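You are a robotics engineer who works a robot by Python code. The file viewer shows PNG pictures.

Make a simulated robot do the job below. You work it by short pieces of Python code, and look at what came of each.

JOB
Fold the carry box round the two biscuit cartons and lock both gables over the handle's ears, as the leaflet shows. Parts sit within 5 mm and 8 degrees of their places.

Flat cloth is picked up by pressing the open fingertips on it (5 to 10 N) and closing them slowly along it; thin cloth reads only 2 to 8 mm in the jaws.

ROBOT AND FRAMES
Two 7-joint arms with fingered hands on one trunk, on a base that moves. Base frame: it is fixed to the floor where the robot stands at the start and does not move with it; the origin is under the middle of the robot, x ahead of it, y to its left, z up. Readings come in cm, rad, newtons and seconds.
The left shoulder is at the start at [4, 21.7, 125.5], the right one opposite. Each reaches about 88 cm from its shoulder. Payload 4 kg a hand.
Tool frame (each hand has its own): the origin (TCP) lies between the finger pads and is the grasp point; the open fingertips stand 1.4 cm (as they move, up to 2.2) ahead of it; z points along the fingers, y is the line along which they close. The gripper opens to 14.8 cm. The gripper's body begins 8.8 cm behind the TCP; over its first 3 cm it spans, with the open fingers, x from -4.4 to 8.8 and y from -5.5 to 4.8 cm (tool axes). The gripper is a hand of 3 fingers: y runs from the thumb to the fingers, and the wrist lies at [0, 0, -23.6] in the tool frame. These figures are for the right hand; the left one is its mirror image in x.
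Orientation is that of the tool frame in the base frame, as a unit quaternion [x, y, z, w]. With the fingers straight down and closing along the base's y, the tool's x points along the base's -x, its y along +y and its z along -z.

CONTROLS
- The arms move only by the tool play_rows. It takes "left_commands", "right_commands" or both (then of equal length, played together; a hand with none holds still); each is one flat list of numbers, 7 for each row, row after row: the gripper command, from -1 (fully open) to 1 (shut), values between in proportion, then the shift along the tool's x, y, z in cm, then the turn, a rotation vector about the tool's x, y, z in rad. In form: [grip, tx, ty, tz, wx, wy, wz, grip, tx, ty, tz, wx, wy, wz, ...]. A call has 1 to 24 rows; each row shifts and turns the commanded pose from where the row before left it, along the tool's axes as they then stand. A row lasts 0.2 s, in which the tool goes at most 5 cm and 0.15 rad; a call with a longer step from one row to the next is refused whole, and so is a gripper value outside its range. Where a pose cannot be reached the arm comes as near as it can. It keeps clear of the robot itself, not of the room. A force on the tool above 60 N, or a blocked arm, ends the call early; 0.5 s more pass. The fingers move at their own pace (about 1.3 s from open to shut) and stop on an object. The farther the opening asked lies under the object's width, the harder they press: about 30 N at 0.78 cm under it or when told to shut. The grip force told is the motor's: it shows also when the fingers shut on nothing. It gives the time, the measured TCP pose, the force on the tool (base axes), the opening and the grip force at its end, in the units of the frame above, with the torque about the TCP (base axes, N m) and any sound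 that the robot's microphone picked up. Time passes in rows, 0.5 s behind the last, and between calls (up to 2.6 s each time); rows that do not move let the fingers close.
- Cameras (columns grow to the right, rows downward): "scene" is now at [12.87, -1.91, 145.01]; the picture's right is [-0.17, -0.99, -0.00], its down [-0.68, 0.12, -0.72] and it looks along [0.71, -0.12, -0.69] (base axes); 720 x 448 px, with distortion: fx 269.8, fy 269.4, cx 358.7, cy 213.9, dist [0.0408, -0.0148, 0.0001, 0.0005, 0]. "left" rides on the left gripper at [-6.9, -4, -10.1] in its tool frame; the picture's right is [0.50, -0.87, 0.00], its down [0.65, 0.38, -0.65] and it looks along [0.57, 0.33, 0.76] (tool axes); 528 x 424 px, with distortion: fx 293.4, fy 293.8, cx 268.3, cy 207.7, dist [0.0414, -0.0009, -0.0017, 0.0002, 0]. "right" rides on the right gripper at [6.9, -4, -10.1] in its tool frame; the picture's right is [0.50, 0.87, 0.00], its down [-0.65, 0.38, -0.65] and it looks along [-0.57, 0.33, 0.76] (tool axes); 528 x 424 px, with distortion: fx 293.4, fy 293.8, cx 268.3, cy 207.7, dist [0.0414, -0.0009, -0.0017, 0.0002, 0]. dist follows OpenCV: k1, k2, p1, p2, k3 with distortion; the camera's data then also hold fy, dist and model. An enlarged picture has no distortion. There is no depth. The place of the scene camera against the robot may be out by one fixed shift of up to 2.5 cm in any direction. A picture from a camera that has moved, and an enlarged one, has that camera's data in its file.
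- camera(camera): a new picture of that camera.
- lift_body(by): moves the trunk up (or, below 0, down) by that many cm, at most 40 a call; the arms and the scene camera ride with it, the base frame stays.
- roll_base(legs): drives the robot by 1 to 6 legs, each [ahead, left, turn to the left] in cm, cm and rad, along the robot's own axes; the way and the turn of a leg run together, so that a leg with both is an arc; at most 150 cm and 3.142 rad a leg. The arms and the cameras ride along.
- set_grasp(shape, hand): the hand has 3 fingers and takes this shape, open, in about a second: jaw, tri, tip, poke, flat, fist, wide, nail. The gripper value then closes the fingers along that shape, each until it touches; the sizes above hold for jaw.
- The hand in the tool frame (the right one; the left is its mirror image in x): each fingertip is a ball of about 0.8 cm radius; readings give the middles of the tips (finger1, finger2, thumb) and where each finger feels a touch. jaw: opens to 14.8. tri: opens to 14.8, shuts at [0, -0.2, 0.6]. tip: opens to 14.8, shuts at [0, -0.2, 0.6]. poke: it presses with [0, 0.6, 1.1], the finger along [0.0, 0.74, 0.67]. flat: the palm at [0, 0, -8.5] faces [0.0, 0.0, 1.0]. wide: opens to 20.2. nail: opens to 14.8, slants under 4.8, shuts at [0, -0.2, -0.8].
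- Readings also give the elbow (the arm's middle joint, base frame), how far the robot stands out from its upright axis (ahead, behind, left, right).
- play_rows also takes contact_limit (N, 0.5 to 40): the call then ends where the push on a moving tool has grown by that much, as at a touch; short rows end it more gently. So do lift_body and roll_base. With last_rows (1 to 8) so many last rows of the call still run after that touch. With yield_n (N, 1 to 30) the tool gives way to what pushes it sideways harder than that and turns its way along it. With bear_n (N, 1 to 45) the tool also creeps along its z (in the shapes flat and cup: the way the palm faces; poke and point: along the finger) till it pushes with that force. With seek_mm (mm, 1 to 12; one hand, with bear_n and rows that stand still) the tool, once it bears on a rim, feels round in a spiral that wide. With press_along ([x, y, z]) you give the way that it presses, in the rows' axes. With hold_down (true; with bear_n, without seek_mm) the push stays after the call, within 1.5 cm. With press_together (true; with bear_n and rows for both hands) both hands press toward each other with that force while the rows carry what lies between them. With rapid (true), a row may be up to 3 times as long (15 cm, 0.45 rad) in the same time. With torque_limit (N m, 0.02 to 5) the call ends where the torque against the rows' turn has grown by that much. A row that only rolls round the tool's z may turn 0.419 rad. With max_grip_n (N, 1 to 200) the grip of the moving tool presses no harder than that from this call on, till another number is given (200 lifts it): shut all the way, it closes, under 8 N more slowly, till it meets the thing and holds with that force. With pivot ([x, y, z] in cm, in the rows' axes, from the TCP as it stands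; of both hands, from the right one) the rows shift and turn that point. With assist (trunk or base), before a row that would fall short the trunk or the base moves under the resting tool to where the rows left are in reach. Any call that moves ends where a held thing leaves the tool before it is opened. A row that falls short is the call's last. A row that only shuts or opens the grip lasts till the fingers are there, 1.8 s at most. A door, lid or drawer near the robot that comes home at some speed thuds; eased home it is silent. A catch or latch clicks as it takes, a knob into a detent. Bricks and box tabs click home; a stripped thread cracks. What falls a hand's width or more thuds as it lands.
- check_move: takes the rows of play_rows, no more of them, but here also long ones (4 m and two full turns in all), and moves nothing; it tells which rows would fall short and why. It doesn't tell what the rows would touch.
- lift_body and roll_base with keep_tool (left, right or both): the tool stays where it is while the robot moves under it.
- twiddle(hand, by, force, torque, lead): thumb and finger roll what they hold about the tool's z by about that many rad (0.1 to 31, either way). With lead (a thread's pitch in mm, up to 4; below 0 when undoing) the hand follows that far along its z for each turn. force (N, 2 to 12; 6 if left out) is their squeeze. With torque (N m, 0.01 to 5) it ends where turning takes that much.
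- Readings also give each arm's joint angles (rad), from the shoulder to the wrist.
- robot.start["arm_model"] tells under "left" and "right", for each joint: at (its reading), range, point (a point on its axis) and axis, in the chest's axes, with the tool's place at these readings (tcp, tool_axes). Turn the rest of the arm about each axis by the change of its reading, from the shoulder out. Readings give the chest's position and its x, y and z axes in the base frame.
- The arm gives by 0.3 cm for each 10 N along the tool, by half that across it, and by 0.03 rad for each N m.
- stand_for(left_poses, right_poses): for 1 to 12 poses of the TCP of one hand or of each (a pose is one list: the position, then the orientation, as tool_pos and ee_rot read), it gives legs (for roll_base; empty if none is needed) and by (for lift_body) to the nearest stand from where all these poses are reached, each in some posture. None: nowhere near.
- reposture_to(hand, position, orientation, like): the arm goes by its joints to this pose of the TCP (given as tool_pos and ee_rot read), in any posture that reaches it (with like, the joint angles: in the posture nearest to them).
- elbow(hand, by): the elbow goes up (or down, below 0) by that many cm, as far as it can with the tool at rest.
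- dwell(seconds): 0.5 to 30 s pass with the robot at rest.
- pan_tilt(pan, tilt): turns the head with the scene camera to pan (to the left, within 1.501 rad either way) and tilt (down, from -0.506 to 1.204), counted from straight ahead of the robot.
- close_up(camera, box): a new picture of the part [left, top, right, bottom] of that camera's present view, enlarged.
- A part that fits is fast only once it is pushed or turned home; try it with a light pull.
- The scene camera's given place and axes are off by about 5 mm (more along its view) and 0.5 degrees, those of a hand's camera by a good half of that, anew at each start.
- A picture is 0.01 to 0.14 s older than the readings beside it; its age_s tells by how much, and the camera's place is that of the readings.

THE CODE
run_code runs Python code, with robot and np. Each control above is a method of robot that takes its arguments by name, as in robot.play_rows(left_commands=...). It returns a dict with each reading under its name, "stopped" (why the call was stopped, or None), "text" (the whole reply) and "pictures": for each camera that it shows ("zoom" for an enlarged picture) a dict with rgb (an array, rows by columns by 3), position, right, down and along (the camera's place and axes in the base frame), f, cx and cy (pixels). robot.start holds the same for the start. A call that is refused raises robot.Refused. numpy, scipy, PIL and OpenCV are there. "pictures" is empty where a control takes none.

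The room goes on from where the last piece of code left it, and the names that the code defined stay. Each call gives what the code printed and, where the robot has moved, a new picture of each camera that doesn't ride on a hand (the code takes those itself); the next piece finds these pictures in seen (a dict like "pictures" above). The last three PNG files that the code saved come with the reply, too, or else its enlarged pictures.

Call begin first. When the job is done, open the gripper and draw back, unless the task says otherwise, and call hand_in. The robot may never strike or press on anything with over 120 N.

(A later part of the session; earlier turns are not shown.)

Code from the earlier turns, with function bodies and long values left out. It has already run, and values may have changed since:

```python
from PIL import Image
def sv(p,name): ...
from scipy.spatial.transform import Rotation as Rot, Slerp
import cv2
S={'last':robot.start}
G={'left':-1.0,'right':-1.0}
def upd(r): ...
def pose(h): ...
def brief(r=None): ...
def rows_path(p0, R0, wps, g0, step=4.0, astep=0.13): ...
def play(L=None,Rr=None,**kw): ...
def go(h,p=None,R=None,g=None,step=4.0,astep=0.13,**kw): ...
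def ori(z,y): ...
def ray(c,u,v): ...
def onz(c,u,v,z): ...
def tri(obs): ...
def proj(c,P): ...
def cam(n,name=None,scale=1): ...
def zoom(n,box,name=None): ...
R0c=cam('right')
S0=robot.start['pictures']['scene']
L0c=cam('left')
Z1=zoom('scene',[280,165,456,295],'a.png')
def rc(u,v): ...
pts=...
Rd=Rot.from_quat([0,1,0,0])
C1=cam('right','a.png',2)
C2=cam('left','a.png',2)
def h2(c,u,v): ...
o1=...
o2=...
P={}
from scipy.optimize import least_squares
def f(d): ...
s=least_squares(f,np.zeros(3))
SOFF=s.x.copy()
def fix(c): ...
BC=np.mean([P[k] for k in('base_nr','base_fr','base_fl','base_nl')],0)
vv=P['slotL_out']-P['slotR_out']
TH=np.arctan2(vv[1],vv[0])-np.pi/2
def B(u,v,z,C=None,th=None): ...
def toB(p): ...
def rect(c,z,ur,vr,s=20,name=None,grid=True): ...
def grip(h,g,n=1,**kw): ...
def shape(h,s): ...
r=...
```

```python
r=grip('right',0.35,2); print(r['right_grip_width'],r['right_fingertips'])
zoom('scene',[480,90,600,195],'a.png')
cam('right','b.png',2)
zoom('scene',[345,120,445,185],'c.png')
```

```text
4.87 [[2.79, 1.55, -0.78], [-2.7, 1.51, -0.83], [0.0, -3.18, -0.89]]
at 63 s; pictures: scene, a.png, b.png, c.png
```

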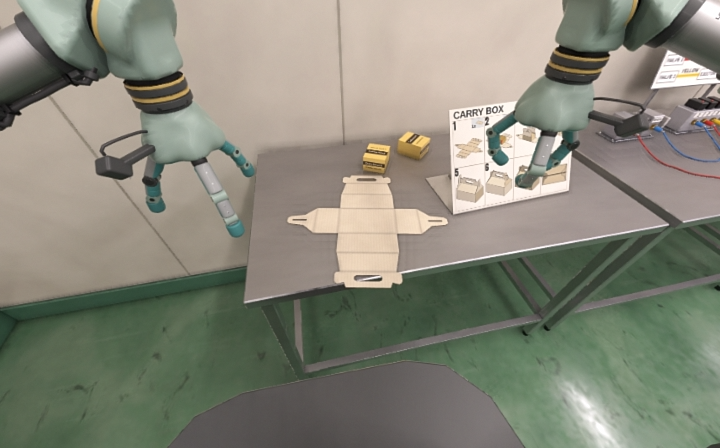

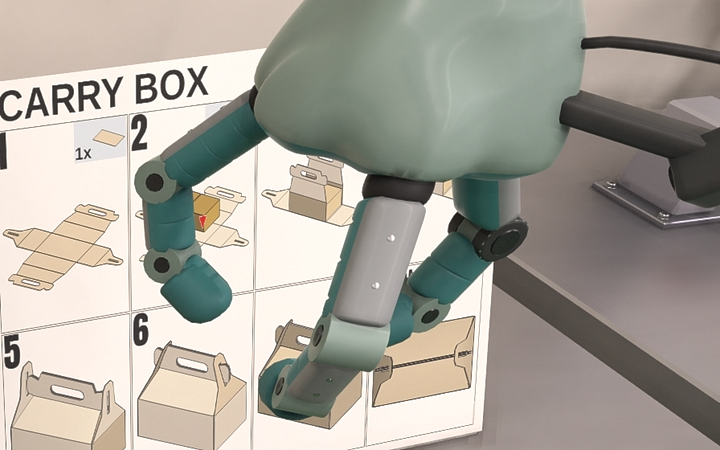

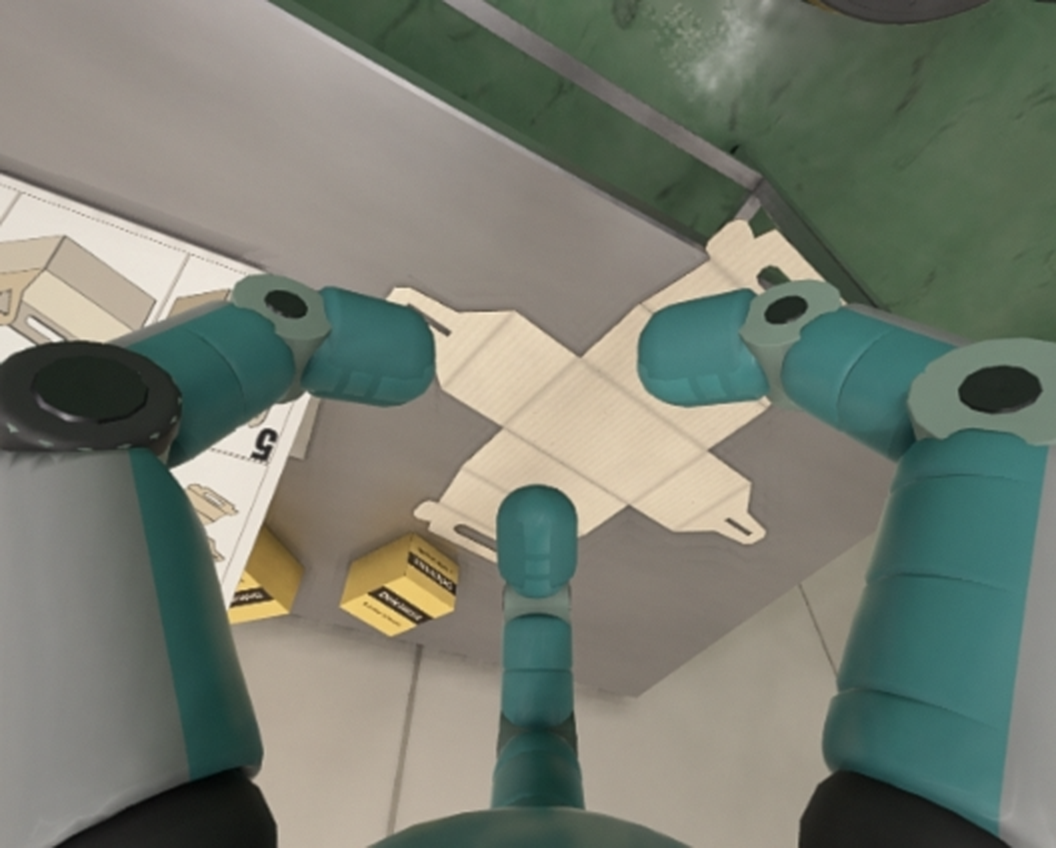

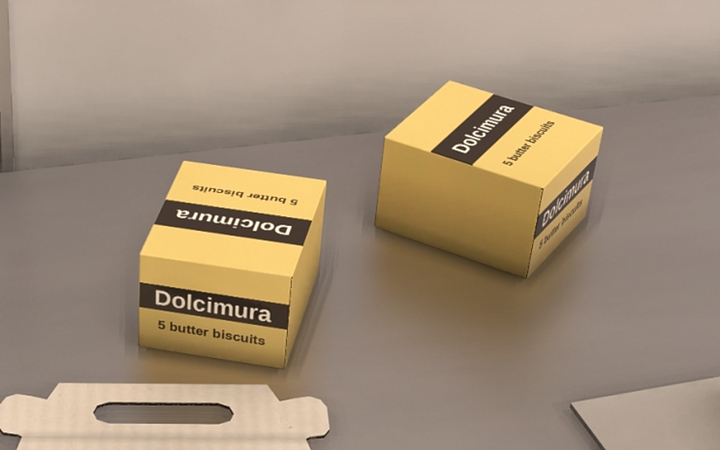

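```python
Z2=fix(zoom('scene',[345,120,445,185]))
def fitbox(c,obs,x0,z0=85.05,fixed=None):
    # obs: list of (sx,sy,top,u,v)
    def f(x):
        d=x[3:] if fixed is None else fixed
        out=[]
        for (cc,sx,sy,t,u,v) in obs:
            p=np.array([x[0]+sx*d[0]/2*np.cos(x[2])-sy*d[1]/2*np.sin(x[2]),x[1]+sx*d[0]/2*np.sin(x[2])+sy*d[1]/2*np.cos(x[2]),z0+t*d[2]])
            out+=list(proj(cc,p)[0]-[u,v])
        return out
    s=least_squares(f,x0);return s.x,np.abs(s.fun).max()
oa=[(Z2,-1,1,0,139,347),(Z2,-1,-1,0,285,368),(Z2,-1,1,1,140,254),(Z2,-1,-1,1,292,277),(Z2,1,1,1,183,161),(Z2,1,-1,1,326,180)]
ob=[(Z2,1,1,0,375,226),(Z2,-1,1,0,526,279),(Z2,1,1,1,385,135),(Z2,-1,1,1,543,187),(Z2,1,-1,1,449,81),(Z2,-1,-1,1,603,127)]
xa,e=fitbox(Z2,oa,[100,-22,-0.4,10,8,6]);print(xa,np.degrees(xa[2]),e)
xb,e=fitbox(Z2,ob,[105,-36,0.6,10,8,6]);print(xb,np.degrees(xb[2]),e)
Sf=fix(cam('scene'))
for u,v in [(244,302),(400,272),(665,225),(258,153),(600,116),(453,213),(570,190),(425,178)]:
    print(onz(Sf,u,v,85))
print('leaflet top',tri([(Sf,449,108),(fix(S0),449,108)]) if False else '')
o,w=ray(Sf,449,108)
for t in(60,70,80,90): print(o+w*t)
print('base front',[onz(Sf,410,361,z) for z in(20,30,40)])
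print('leg foot',onz(Sf,303,380,0), onz(Sf,527,332,0))
```

```text
[ 97.02 -23.    -0.42   9.98   8.01   5.69] -24.241859492199747 0.8666960366276157
[103.3  -39.35   0.8    9.75   7.9    5.85] 45.5795391100569 1.1547598279043427
[46.51 19.07 85.  ]
[ 48.33 -18.57  85.  ]
[ 51.73 -98.57  85.  ]
[113.03  22.37  85.  ]
[ 119.29 -137.89   85.  ]
[ 66.62 -40.74  85.  ]
[ 70.78 -83.6   85.  ]
[ 85.6  -38.46  85.  ]
leaflet top 
[ 60.58 -27.99 121.06]
[ 68.8  -32.37 117.42]
[ 77.02 -36.75 113.78]
[ 85.24 -41.12 110.14]
base front [array([ 47.06, -29.41,  20.  ]), array([ 44.15, -27.16,  30.  ]), array([ 41.24, -24.91,  40.  ])]
leg foot [53.41 17.3   0.  ] [ 56.73 -97.93   0.  ]
at 63 s; pictures: 072_zoom.png
```

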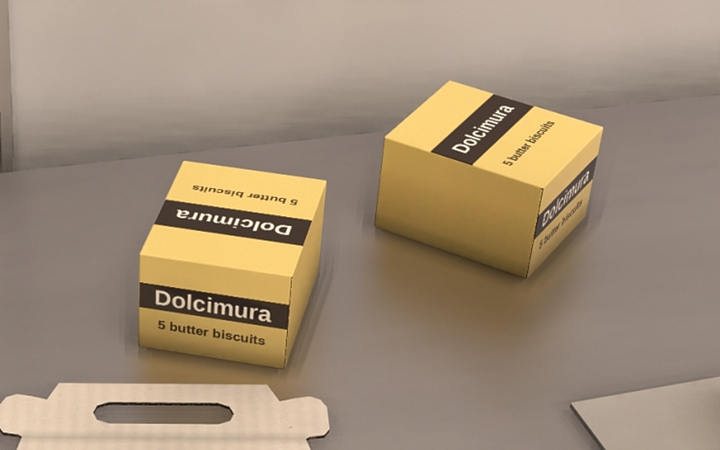

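```python
shape('right','jaw')
r=go('right',[36,-28,112],ori([-0.45,0,-1],[0,1,0])); brief()
C3=cam('right','a.png',2)
sv(L0c,'tmp.png'); Image.fromarray(L0c['rgb']).resize((1056,848),Image.LANCZOS).save('b.png')
```

```text
t 65.2 stopped None
  left [ 47.91  15.12 115.03] y [ 0. -1.  0.] z [-0. -0. -1.] F [0.6 0.1 0.5] w 14.79 gf 0.0
  right [ 35.77 -27.5  111.93] y [ 0.  1. -0.] z [-0.41 -0.   -0.91] F [-0.3  0.7 -0.1] w 14.78 gf 0.1
at 65 s; pictures: scene, a.png, tmp.png, b.png
```

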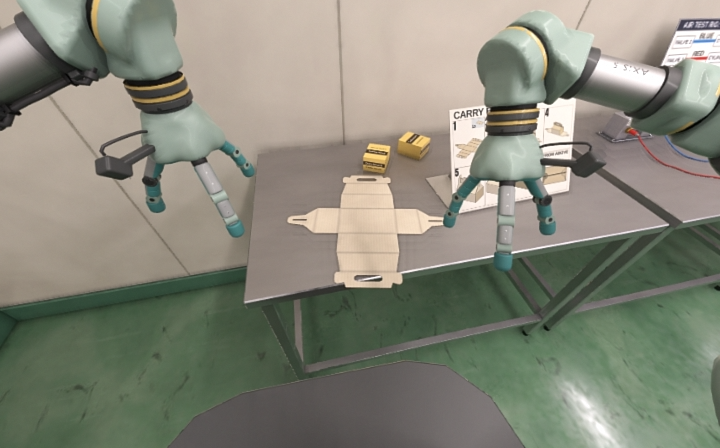

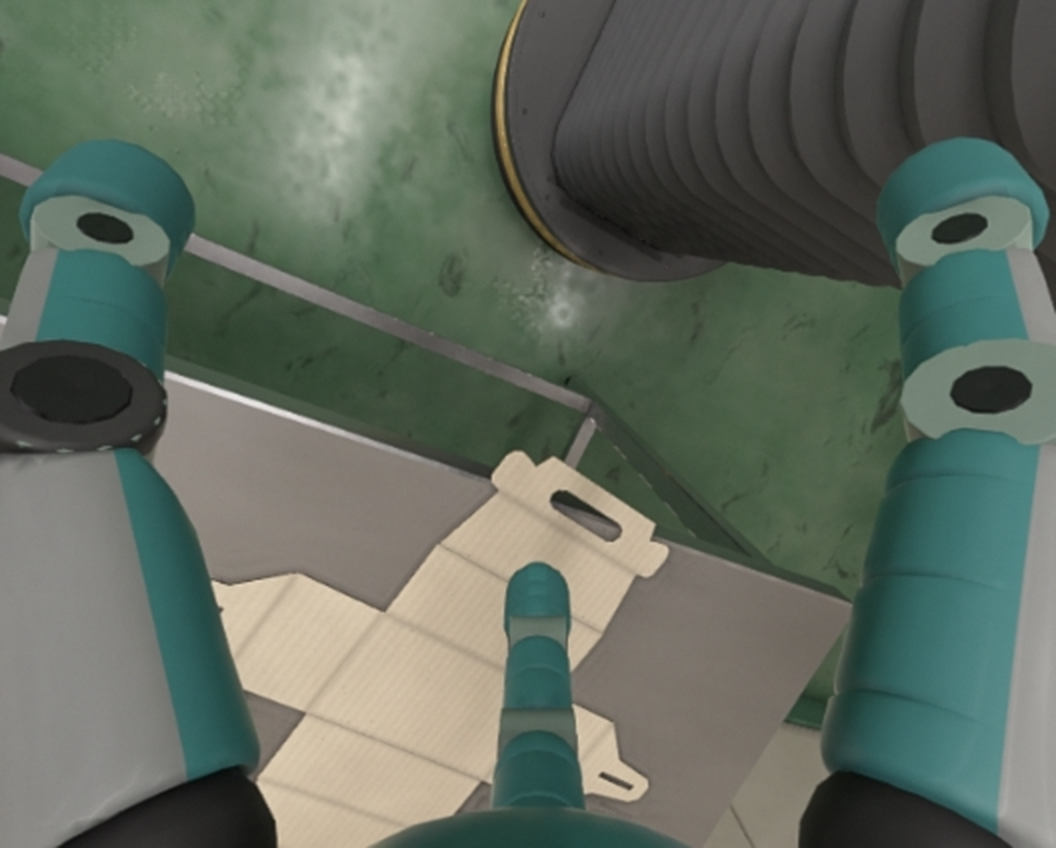

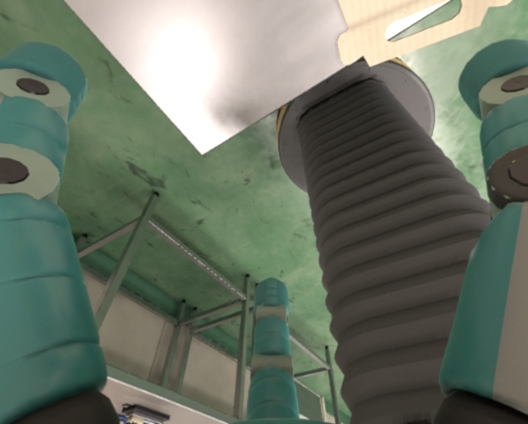

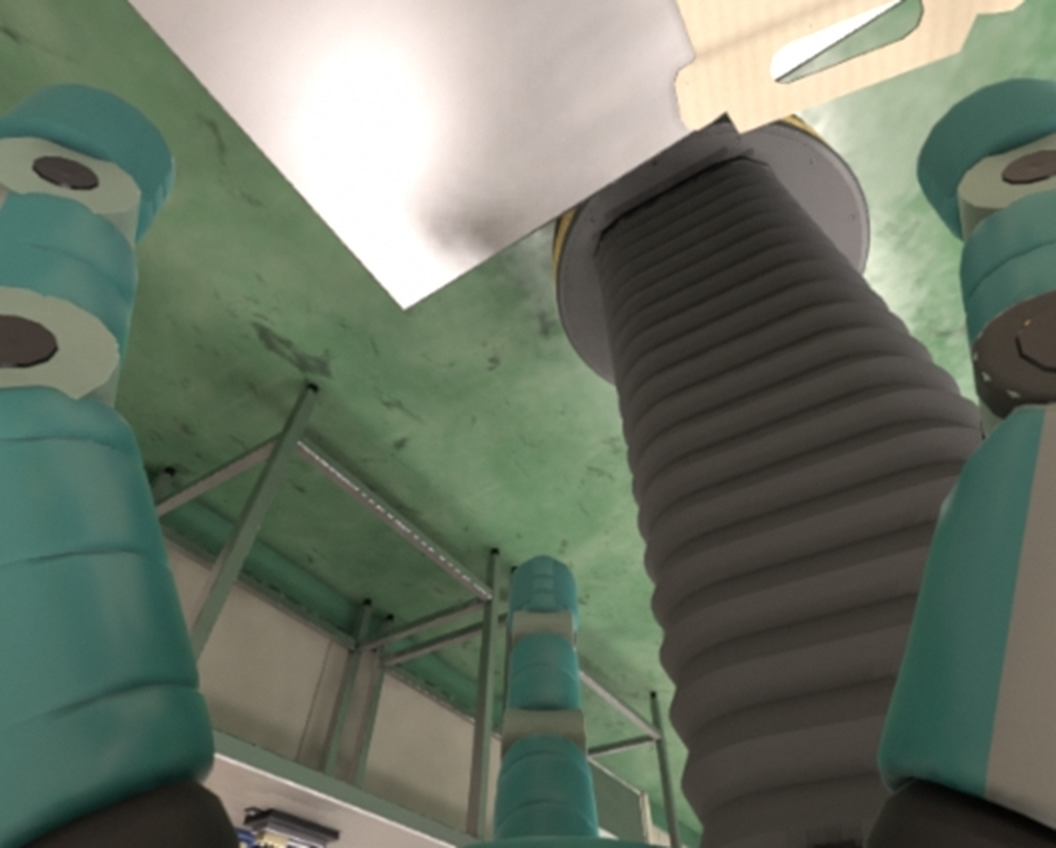

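```python
print(tri([h2(C3,591,403),(R0c,368,92)]))
print(tri([h2(C3,591,403),(Sf,303,372)]))
for z in (10,15,20,25):
    print(z,[onz(*h2(C3,u,v),z) for u,v in[(588,400),(400,322),(192,236),(0,156)]])
    print('  base',[np.round(np.hypot(*onz(*h2(C3,u,v),z)[:2]),1) for u,v in[(492,110),(520,212),(580,266),(660,281)]])
print([onz(*h2(C3,u,v),85) for u,v in[(168,372),(490,479),(672,540),(850,603)]])
for tilt in(30,45,60):
    t=np.radians(tilt)
    d=np.array([np.cos(-0.2),np.sin(-0.2),0])
    R_=ori(d*np.sin(t)+np.array([0,0,-np.cos(t)]),[0,1,0])
    print(tilt,robot.stand_for(right_poses=[[103,-39,89]+list(R_.as_quat())])['text'])
```

```text
(array([50.22, 14.86, 18.37]), [0.42, 0.42])
(array([50.07, 14.43, 19.53]), [0.47, 0.47])
10 [array([50.81, 17.36, 10.  ]), array([ 52.37, -24.27,  10.  ]), array([ 53.88, -60.28,  10.  ]), array([ 54.95, -86.31,  10.  ])]
  base [np.float64(27.3), np.float64(27.4), np.float64(27.6), np.float64(29.4)]
15 [array([50.05, 15.22, 15.  ]), array([ 51.54, -24.58,  15.  ]), array([ 52.98, -59.01,  15.  ]), array([ 54.01, -83.9 ,  15.  ])]
  base [np.float64(28.0), np.float64(28.1), np.float64(27.8), np.float64(28.4)]
20 [array([49.29, 13.09, 20.  ]), array([ 50.71, -24.89,  20.  ]), array([ 52.09, -57.74,  20.  ]), array([ 53.07, -81.5 ,  20.  ])]
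  base [np.float64(28.7), np.float64(28.9), np.float64(28.0), np.float64(27.6)]
25 [array([48.53, 10.95, 25.  ]), array([ 49.88, -25.2 ,  25.  ]), array([ 51.19, -56.48,  25.  ]), array([ 52.13, -79.09,  25.  ])]
  base [np.float64(29.4), np.float64(29.6), np.float64(28.4), np.float64(27.0)]
[array([ 48.73, -40.06,  85.  ]), array([ 47.77, -18.55,  85.  ]), array([47.03, -2.14, 85.  ]), array([46.39, 17.97, 85.  ])]
30 legs: [[15.0, -22.5, 0.0], [0.0, 0.0, 1.047]]
by: -10.0
45 legs: [[15.0, -22.5, 0.0], [0.0, 0.0, 1.047]]
by: -10.0
60 legs: [[15.0, -15.0, 0.0], [0.0, 0.0, 1.047]]
by: -10.0
at 65 s; pictures: scene
```

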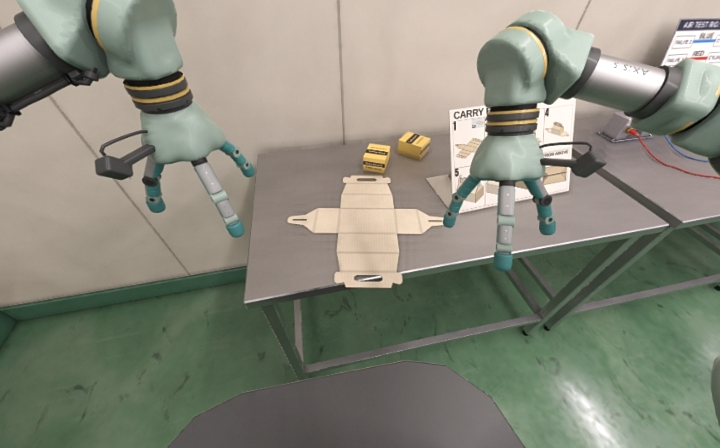

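```python
AM=robot.start['arm_model']
def fk(h,q):
    m=AM[h];R=np.eye(3);t=np.zeros(3);pts=[]
    for i in range(7):
        a=np.array(m['axis'][i]);a/=np.linalg.norm(a);p=np.array(m['point'][i])
        pts.append(R@p+t)
        Ri=Rot.from_rotvec(a*(q[i]-m['at'][i])).as_matrix()
        t=R@(p-Ri@p)+t;R=R@Ri
    return R@np.array(m['tcp'])+t,R@np.array(m['tool_axes']).T,np.array(pts)
def chest(r=None):
    r=r or S['last'];return np.array(r['chest position']),np.array(r['chest axes']).T
def chest_at(x,y,hd,z): return np.array([x+0.3*np.cos(hd),y+0.3*np.sin(hd),z]),Rot.from_euler('z',hd).as_matrix()
def fkw(h,q,ch=None):
    c,A=ch or chest();p,R,pts=fk(h,q);return A@p+c,A@R,pts@A.T+c
for h in('left','right'):
    p,R,pts=fkw(h,S['last'][h+'_joint angles']);print(p,pose(h)[0],np.degrees((Rot.from_matrix(R).inv()*pose(h)[1]).magnitude()),pts[3],S['last'][h+'_elbow'])
def ik(h,p,R,ch=None,q0=None,w0=0.02):
    lo,hi=np.array(AM[h]['range']).T
    q0=np.array(S['last'][h+'_joint angles'] if q0 is None else q0);q0=np.clip(q0,lo+.031,hi-.031)
    def f(q):
        pp,RR,_=fkw(h,q,ch)
        return np.r_[pp-p,20*(Rot.from_matrix(RR)*R.inv()).as_rotvec(),w0*(q-q0)]
    s=least_squares(f,q0,bounds=(lo+.03,hi-.03),max_nfev=60)
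    return s.x,float(np.linalg.norm(s.fun[:6]))
r=go('right',[40,-25,116],ori([0.2,-0.55,-1],[0,1,0])); brief()
C4=cam('right','a.png',2); Sf2=fix(cam('scene'))
```

```text
[ 47.27  15.3  115.4 ] [ 47.91  15.12 115.03] 0.3172439752944301 [ 35.83  39.27 130.13] [35.94, 39.05, 130.17]
[ 35.23 -27.41 112.35] [ 35.77 -27.5  111.93] 0.42778860636623905 [ 27.88 -49.11 129.29] [27.77, -49.13, 129.08]
t 67.9 stopped None
  left [ 47.87  15.2  115.17] y [ 0. -1.  0.] z [-0. -0. -1.] F [-0.4 -0.8  0.2] w 14.79 gf 0.1
  right [ 40.22 -25.26 116.07] y [ 0.09  0.88 -0.46] z [ 0.18 -0.47 -0.86] F [-0.2 -0.4 -0.8] w 14.78 gf 0.0
at 68 s; pictures: scene, a.png
```

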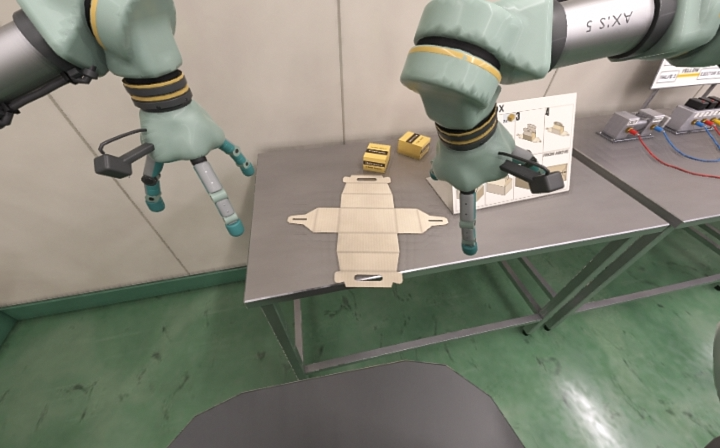

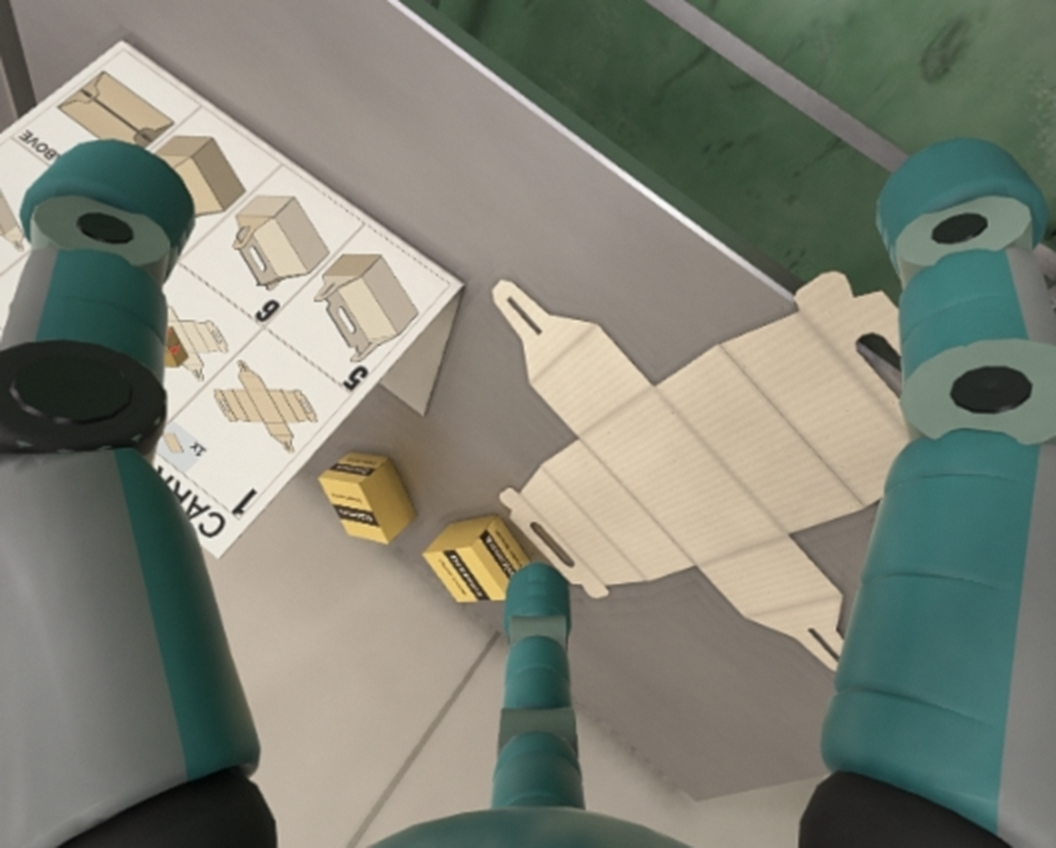

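```python
print('top',tri([h2(C4,218,558),(Sf,449,108)]))
print('bot',tri([h2(C4,465,286),(Sf,453,213)]))
print('botR',tri([h2(C4,122,40),(Sf,570,190)]))
print('plate',tri([h2(C4,425,415),(Sf,425,178)]))
def tiltR(az_y,tilt,az_t):
    # vertical tool with y at azimuth az_y, then tilted so that z leans toward azimuth az_t
    R=ori([0,0,-1],[np.cos(az_y),np.sin(az_y),0])
    ax=np.array([np.sin(az_t),-np.cos(az_t),0])
    return Rot.from_rotvec(ax*tilt)*R
print(tiltR(0,0.5,0).as_matrix()[:,2])
d2r=np.radians
for (x,y,hd,z) in [(20,-10,-60,120),(20,-20,-60,120),(20,-15,-75,120),(20,-20,-45,120)]:
    ch=chest_at(x,y,d2r(hd),z);print(x,y,hd,'shoulder',fkw('left',AM['left']['at'],ch)[2][1])
    for nm,p,az in(('A',[97,-23,88.5],-24.2),('B',[103.3,-39.35,88.5],45.6)):
        for dy in(0,90,180,270):
            out=[]
            for tl in(0,10,20,30):
                q,e=ik('left',np.array(p),tiltR(d2r(az+dy),d2r(tl),d2r(-25)),ch,q0=[1.5,0.3,-1.4,1.0,-2.2,2.0,0.5])
                out.append(round(e,1))
            print('  ',nm,az+dy,out,q)
```

```text
top (array([ 82.07, -39.3 , 111.34]), [0.25, 0.25])
bot (array([ 64.45, -39.32,  87.08]), [0.14, 0.14])
botR (array([ 72.84, -86.46,  82.74]), [0.21, 0.21])
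plate (array([ 85.18, -38.28,  85.07]), [0.2, 0.2])
[ 0.48  0.   -0.88]
20 -10 -60 shoulder [ 40.75  -2.3  120.07]
   A -24.2 [1.3, 0.0, 0.0, 0.0] [ 1.51  1.36 -1.86  1.6  -2.38  1.08 -2.32]
   A 65.8 [0.0, 0.0, 0.0, 0.0] [ 1.33  1.37 -1.65  1.6  -2.42  1.13 -0.79]
   A 155.8 [0.0, 0.0, 0.0, 0.0] [ 1.26  1.37 -1.55  1.6  -2.43  1.15  0.76]
   A 245.8 [0.0, 0.0, 0.0, 0.0] [ 0.98  1.36 -1.21  1.6  -2.49  1.23  2.26]
   B 45.6 [5.6, 3.1, 0.5, 0.0] [ 1.37  0.81 -1.59  0.76 -2.18  1.09 -1.5 ]
   B 135.6 [5.6, 3.0, 0.5, 0.0] [ 1.29  0.81 -1.38  0.76 -2.33  1.17  0.01]
   B 225.6 [5.6, 3.0, 0.5, 0.0] [ 1.2   0.79 -1.13  0.76 -2.52  1.26  1.51]
   B 315.6 [5.6, 3.1, 0.5, 0.0] [ 1.08  0.72 -0.72  0.76 -2.83  1.39  2.92]
20 -20 -60 shoulder [ 40.75 -12.3  120.07]
   A -24.2 [1.6, 0.0, 0.0, 0.0] [ 1.23  1.6  -1.61  1.71 -2.34  0.98 -2.41]
   A 65.8 [0.0, 0.0, 0.0, 0.0] [ 1.26  1.6  -1.64  1.71 -2.34  0.98 -0.84]
   A 155.8 [0.0, 0.0, 0.0, 0.0] [ 1.28  1.6  -1.67  1.71 -2.34  0.98  0.73]
   A 245.8 [0.0, 0.0, 0.0, 0.0] [ 1.31  1.6  -1.7   1.71 -2.34  0.99  2.3 ]
   B 45.6 [2.6, 0.0, 0.0, 0.0] [ 1.37  1.12 -1.65  1.15 -2.22  1.06 -1.38]
   B 135.6 [2.6, 0.0, 0.0, 0.0] [ 1.22  1.12 -1.39  1.15 -2.33  1.16  0.12]
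   B 225.6 [2.6, 0.0, 0.0, 0.0] [ 1.14  1.11 -1.25  1.15 -2.4   1.21  1.65]
   B 315.6 [2.6, 0.0, 0.0, 0.0] [ 0.78  0.95 -0.49  1.15 -2.83  1.51  2.9 ]
20 -15 -75 shoulder [ 42.04 -12.94 120.07]
   A -24.2 [1.1, 0.0, 0.0, 0.0] [ 1.37  1.88 -1.82  1.77 -2.35  0.93 -2.32]
   A 65.8 [0.0, 0.0, 0.0, 0.0] [ 1.2   1.87 -1.72  1.77 -2.32  0.86 -0.68]
   A 155.8 [0.0, 0.0, 0.0, 0.0] [ 1.37  1.88 -1.82  1.77 -2.35  0.93  0.82]
   A 245.8 [0.0, 0.0, 0.0, 0.0] [ 1.34  1.87 -1.81  1.77 -2.34  0.92  2.41]
   B 45.6 [1.7, 0.0, 0.0, 0.0] [ 1.29  1.41 -1.63  1.24 -2.21  1.02 -1.28]
   B 135.6 [1.7, 0.0, 0.0, 0.0] [ 1.19  1.41 -1.5   1.24 -2.23  1.05  0.28]
   B 225.6 [1.7, 0.0, 0.0, 0.0] [ 1.08  1.41 -1.36  1.24 -2.26  1.07  1.83]
   B 315.6 [6.5, 3.7, 1.0, 0.0] [ 1.8   1.38 -2.28  1.24 -2.06  0.89 -2.76]
20 -20 -45 shoulder [ 38.05  -7.19 120.07]
   A -24.2 [0.0, 0.0, 0.6, 2.0] [ 0.57  0.9  -0.23  1.46 -2.83  1.7   2.97]
   A 65.8 [0.0, 0.0, 0.0, 0.0] [ 1.37  1.2  -1.67  1.54 -2.34  1.08 -0.95]
   A 155.8 [0.0, 0.0, 0.0, 0.0] [ 1.24  1.2  -1.48  1.54 -2.39  1.15  0.56]
   A 245.8 [0.0, 0.0, 0.0, 0.0] [ 1.1   1.19 -1.28  1.54 -2.45  1.22  2.07]
   B 45.6 [5.7, 3.1, 0.5, 0.0] [ 1.39  0.65 -1.61  0.77 -2.14  1.07 -1.6 ]
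   B 135.6 [5.6, 3.1, 0.5, 0.0] [ 1.31  0.64 -1.39  0.77 -2.32  1.16 -0.09]
   B 225.6 [5.6, 3.1, 0.5, 0.0] [ 1.23  0.62 -1.12  0.77 -2.53  1.26  1.39]
   B 315.6 [5.6, 3.1, 0.5, 0.0] [ 1.12  0.56 -0.75  0.77 -2.83  1.39  2.81]
at 68 s; pictures: none, as the robot has not moved
```

```python
for z in(15,20,25): print([onz(*h2(C3,u,v),z) for u,v in[(553,185),(660,252),(562,125),(605,20)]],[onz(*h2(L0c,u,v),z) for u,v in[(596,240),(745,155)]])
print(ray(*h2(C3,890,287)),ray(*h2(L0c,690,800)),ray(*h2(L0c,975,420)))
print(tri([h2(C3,553,185),h2(L0c,745,155)]),tri([h2(C3,660,252),h2(L0c,596,240)]))
for z in(100,110,120,125): print(z,[onz(Sf,u,v,z) for u,v in[(410,361),(300,378),(200,410),(445,366),(500,405)]])
```

```text
[array([ 17.93, -10.3 ,  15.  ]), array([18.49, 13.77, 15.  ]), array([  8.89, -13.36,  15.  ]), array([ -7.89, -14.25,  15.  ])] [array([13.76, 14.25, 15.  ]), array([ 14.53, -14.41,  15.  ])]
[array([ 18.64, -11.26,  20.  ]), array([19.17, 11.7 , 20.  ]), array([ 10.02, -14.18,  20.  ]), array([ -6.  , -15.04,  20.  ])] [array([15.98, 13.57, 20.  ]), array([ 16.72, -13.73,  20.  ])]
[array([ 19.35, -12.23,  25.  ]), array([19.86,  9.63, 25.  ]), array([ 11.14, -15.01,  25.  ]), array([ -4.11, -15.82,  25.  ])] [array([18.2 , 12.89, 25.  ]), array([ 18.9 , -13.06,  25.  ])]
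(array([ 33.44, -31.36, 124.14]), array([-0.21,  0.64, -0.74])) (array([ 60.93,  -0.12, 121.28]), array([-0.92,  0.29, -0.28])) (array([ 60.93,  -0.12, 121.28]), array([-0.76, -0.24, -0.61]))
(array([ 19.73, -12.71,  27.11]), [0.11, 0.11]) (array([18.42, 12.01, 22.58]), [1.64, 1.64])
100 [array([ 23.75, -11.39, 100.  ]), array([ 24.22,   4.39, 100.  ]), array([ 22.82,  17.09, 100.  ]), array([ 22.33, -16.14, 100.  ]), array([ 16.87, -21.35, 100.  ])]
110 [array([ 20.84,  -9.14, 110.  ]), array([ 21.2 ,   2.96, 110.  ]), array([ 20.12,  12.71, 110.  ]), array([ 19.75, -12.78, 110.  ]), array([ 15.56, -16.78, 110.  ])]
120 [array([ 17.92,  -6.89, 120.  ]), array([ 18.18,   1.54, 120.  ]), array([ 17.42,   8.32, 120.  ]), array([ 17.17,  -9.42, 120.  ]), array([ 14.25, -12.21, 120.  ])]
125 [array([ 16.47,  -5.76, 125.  ]), array([ 16.66,   0.82, 125.  ]), array([ 16.08,   6.13, 125.  ]), array([ 15.87,  -7.74, 125.  ]), array([ 13.6 ,  -9.92, 125.  ])]
at 68 s; pictures: none, as the robot has not moved
```

```python
p0,R0=pose('left');pr,Rr0=pose('right')
play(rows_path(p0,R0,[([42,32,116],R0,-1)],-1),rows_path(pr,Rr0,[([36,-30,116],Rd,-1)],-1))
r=upd(robot.roll_base(legs=[[11,-20,0],[0,0,-1.047]]));brief();print(r['robot x, y, heading'],r['stands out'])
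r=upd(robot.pan_tilt(pan=1.0,tilt=0.85))
```

```text
t 74.8 stopped None
  left [ 60.18 -40.22 115.8 ] y [-0.86 -0.51  0.  ] z [-0.  0. -1.] F [-0.2 -0.1  1.2] w 14.79 gf 0.1
  right [  3.78 -66.65 116.04] y [ 0.86  0.51 -0.  ] z [-0. -0. -1.] F [-0.5 -0.1 -0.3] w 14.78 gf 0.0
[11.01, -20.54, -1.026] [50.4, 27.6, 59.0, 59.7]
at 77 s; pictures: scene
```

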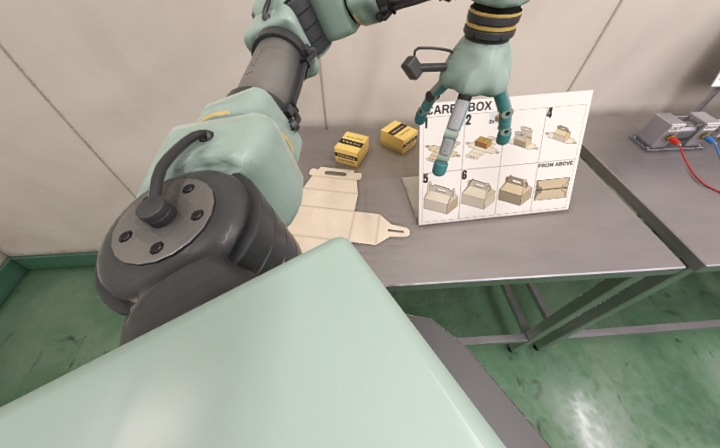

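```python
r=go('left',[62,-14,114],tiltR(d2r(-150),0,0)); brief(); print(r['left_joint angles'],r['left_elbow'])
C5=cam('left','a.png',2)
rect(C5,85.2,(-30,26),(-26,26),18,'b.png');
```

```text
t 78.8 stopped None
  left [ 62.26 -14.14 114.13] y [-0.87 -0.5   0.01] z [-0.01 -0.01 -1.  ] F [ 0.  -0.3 -0.2] w 14.79 gf 0.0
  right [  3.78 -66.6  116.16] y [ 0.86  0.51 -0.  ] z [-0. -0. -1.] F [ 1.  -1.2 -0.1] w 14.78 gf 0.1
[1.778, 1.829, -1.26, 2.313, -2.304, 2.594, 1.038] [59.37, 11.81, 125.78]
at 79 s; pictures: scene, a.png, b.png
```

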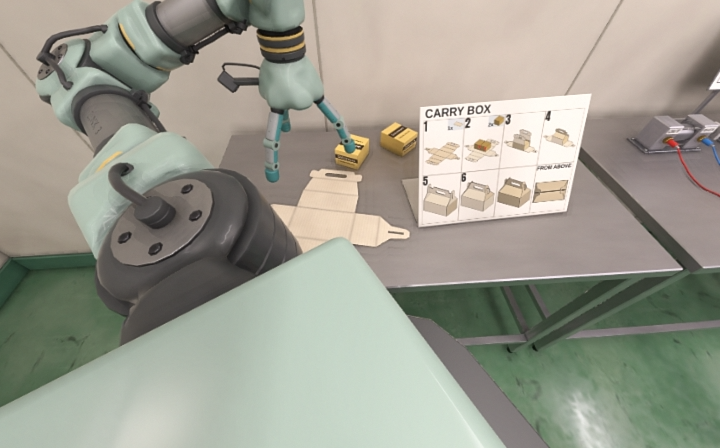

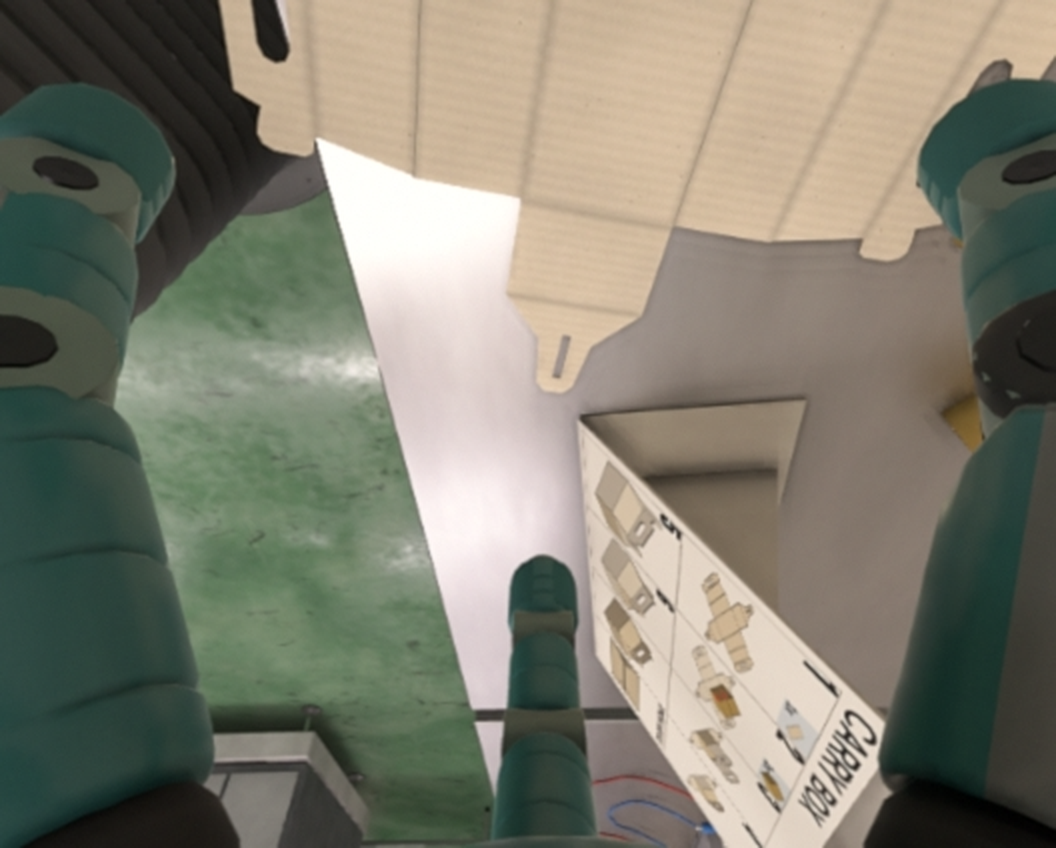

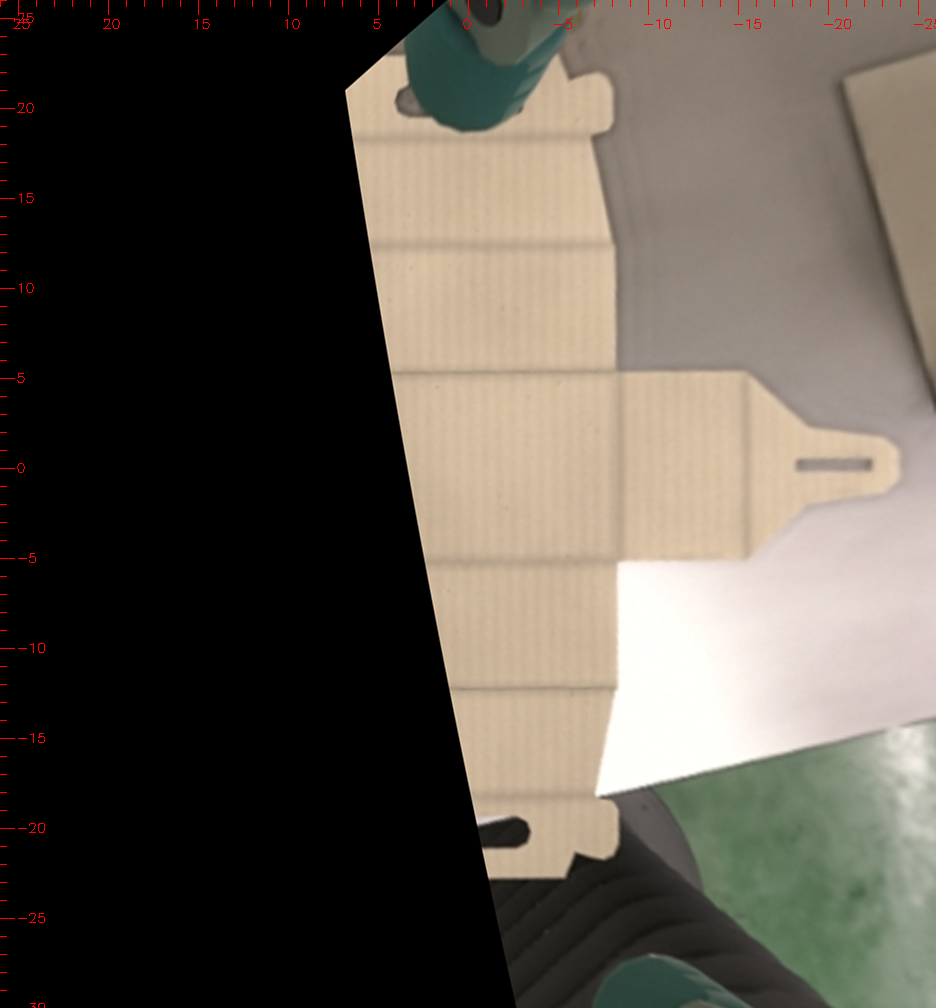

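```python
def roll_to(x,y,hd=None,**kw):
    X,Y,H=S['last']['robot x, y, heading'];dx,dy=x-X,y-Y
    legs=[]
    if np.hypot(dx,dy)>0.3: legs.append([dx*np.cos(H)+dy*np.sin(H),-dx*np.sin(H)+dy*np.cos(H),0])
    if hd is not None and abs(hd-H)>0.01: legs.append([0,0,hd-H])
    r=upd(robot.roll_base(legs=[[float(v) for v in l] for l in legs],**kw));print(r['robot x, y, heading'],r['stopped']);return r
def chk(h,wps):
    rows=rows_path(*pose(h),[(p,R,G[h]) for p,R in wps],G[h],10,0.5)
    t=robot.check_move(**{h+'_commands':[float(v) for row in rows for v in row]})['text'].split('\n')[0];print(t);return 'every row' in t
r=roll_to(18.5,-20.5)
RB=tiltR(d2r(225.6),d2r(14),d2r(-40))
chk('left',[([90,-22,108],RB),([99,-35,101],RB),([103.3,-39.35,97],RB),([103.3,-39.35,87.5],RB)])
r=go('left',[88,-20,108],RB);r=go('left',[98,-32,101],RB);brief();print(r['left_elbow'],r['left_joint angles'])
C6=cam('left','a.png',2)
```

```text
[18.47, -20.6, -1.032] None
left hand would fall short: row 7 (row 7: the arm is stretched; short by 6.7 cm and 0.0 rad; the last pose is in reach with the trunk moved by -10.0 cm; with assist the robot looks for a place from which the rows are in reach)
t 85.3 stopped None
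  left [ 98.32 -32.03 100.76] y [-0.7  -0.71 -0.02] z [ 0.19 -0.15 -0.97] F [ 0.   0.3 -0.1] w 14.79 gf 0.0
  right [ 11.28 -66.64 115.92] y [ 0.86  0.51 -0.  ] z [-0. -0. -1.] F [-0.4 -0.4 -0.2] w 14.78 gf 0.0
[75.19, -6.9, 125.72] [1.573, 1.276, -1.639, 1.218, -2.056, 1.506, 1.339]
at 85 s; pictures: scene, a.png
```

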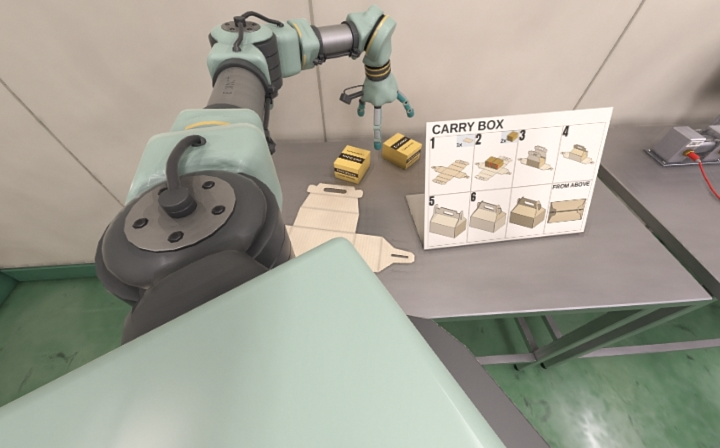

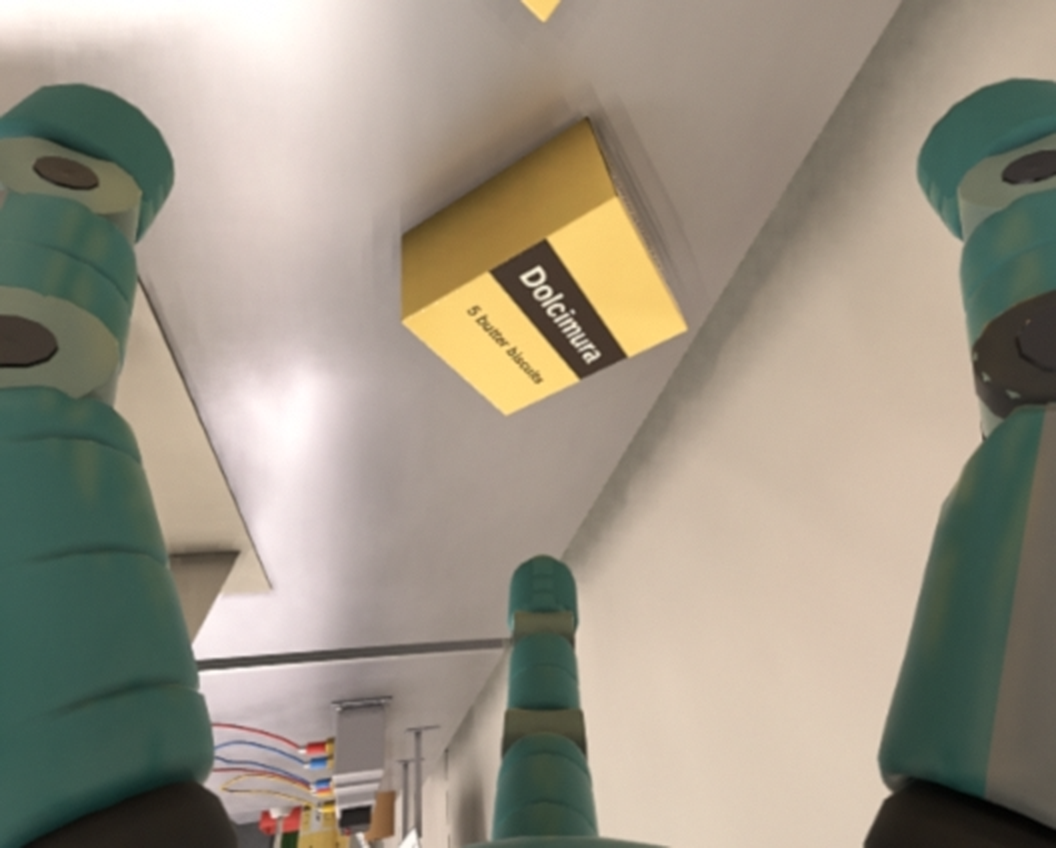

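```python
def ob2(c,sx,sy,t,u,v): 
    _,a,b=h2(c,u,v);return (c,sx,sy,t,a,b)
ob_=[ob2(C6,1,1,0,586,118),ob2(C6,-1,1,0,403,236),ob2(C6,1,1,1,616,195),ob2(C6,-1,1,1,402,321),ob2(C6,1,-1,1,687,328),ob2(C6,-1,-1,1,506,415)]
xb2,e=fitbox(None,ob_,xb);print(xb2,np.degrees(xb2[2]),e)
r=upd(robot.lift_body(by=-8,keep_tool='left'));brief();print(r['chest position'],r['left_elbow'])
RB=tiltR(xb2[2]+np.pi,d2r(15),d2r(-35))
pB=np.array([xb2[0],xb2[1],88.3])
chk('left',[(pB+[-2,1.4,9],RB),(pB,RB)])
```

```text
[102.38 -39.14   0.81   9.73   8.02   5.68] 46.32117940136026 0.5581581365652539
t 87.2 stopped None
  left [ 98.27 -32.14 100.9 ] y [-0.7  -0.71 -0.02] z [ 0.19 -0.16 -0.97] F [ 0.4 -0.3 -0.3] w 14.79 gf 0.2
  right [ 11.23 -66.7  108.01] y [ 0.86  0.51 -0.  ] z [-0. -0. -1.] F [-0.5 -0.4  0.2] w 14.78 gf 0.0
[18.95, -20.74, 117.47] [75.43, -7.23, 120.71]
every row is in reach
at 87 s; pictures: scene
```

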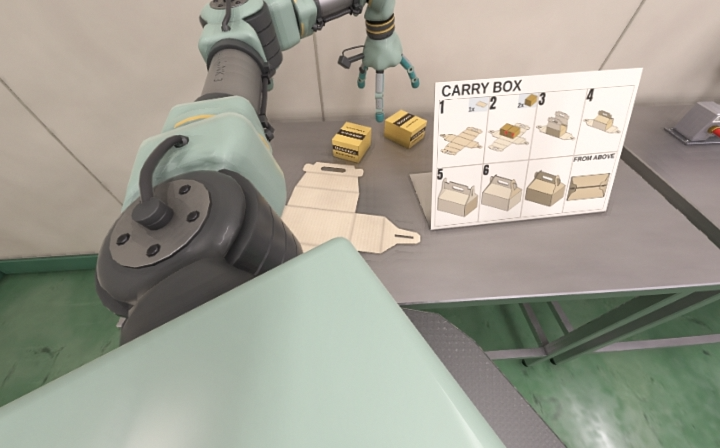

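```python
pB=np.array([xb2[0],xb2[1],88.8])
for tl in(8,10,12,15):
    RB=tiltR(xb2[2]+np.pi,d2r(tl),d2r(-35))
    if chk('left',[(pB+[0,0,7],RB),(pB+[0.7,-0.4,0],RB)]): break
print(tl)
r=go('left',pB+[0,0,7],RB,g=-0.75,step=2.5)
r=go('left',pB,RB,step=1.5,contact_limit=4);brief();print(r['left_elbow'])
C7=cam('left','a.png',2)
```

```text
left hand would fall short: row 1, 2 (row 1: the arm is stretched; short by 0.4 cm and 0.0 rad; no clear posture reaches the last pose from here; it does with the base 10.0 cm ahead and 0.0 to the left; it does with the tool turned by [0.017, -0.524, 0.035] rad about the base axes; with assist the robot looks for a place from which the rows are in reach)
left hand would fall short: row 2 (row 2: the arm is stretched; short by 2.1 cm and 0.0 rad; no clear posture reaches the last pose from here; it does with the base 10.0 cm ahead and 0.0 to the left; it does with the tool turned by [0.0, -0.262, 0.017] rad about the base axes; with assist the robot looks for a place from which the rows are in reach)
every row is in reach
12
STOP stopped in row 3 (left hand): the force on the tool changed by as much as was asked; the commanded pose now lies on the row's line, as far along as the tool got
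t 90.3 stopped stopped in row 3 (left hand): the force on the tool changed by as much as was asked; the commanded pose now lies on the row's line, as far along as the tool got
  left [102.34 -38.99  93.61] y [-0.69 -0.73 -0.03] z [ 0.16 -0.11 -0.98] F [0.4 0.  0.8] w 12.95 gf 0.1
  right [ 11.26 -66.71 108.  ] y [ 0.86  0.51 -0.  ] z [-0. -0. -1.] F [ 0.1 -0.2  0.5] w 14.78 gf 0.1
  * left_touch: [[-7.05, 3.58, 1.38], -, -]
[75.32, -20.48, 117.66]
at 90 s; pictures: scene, a.png
```

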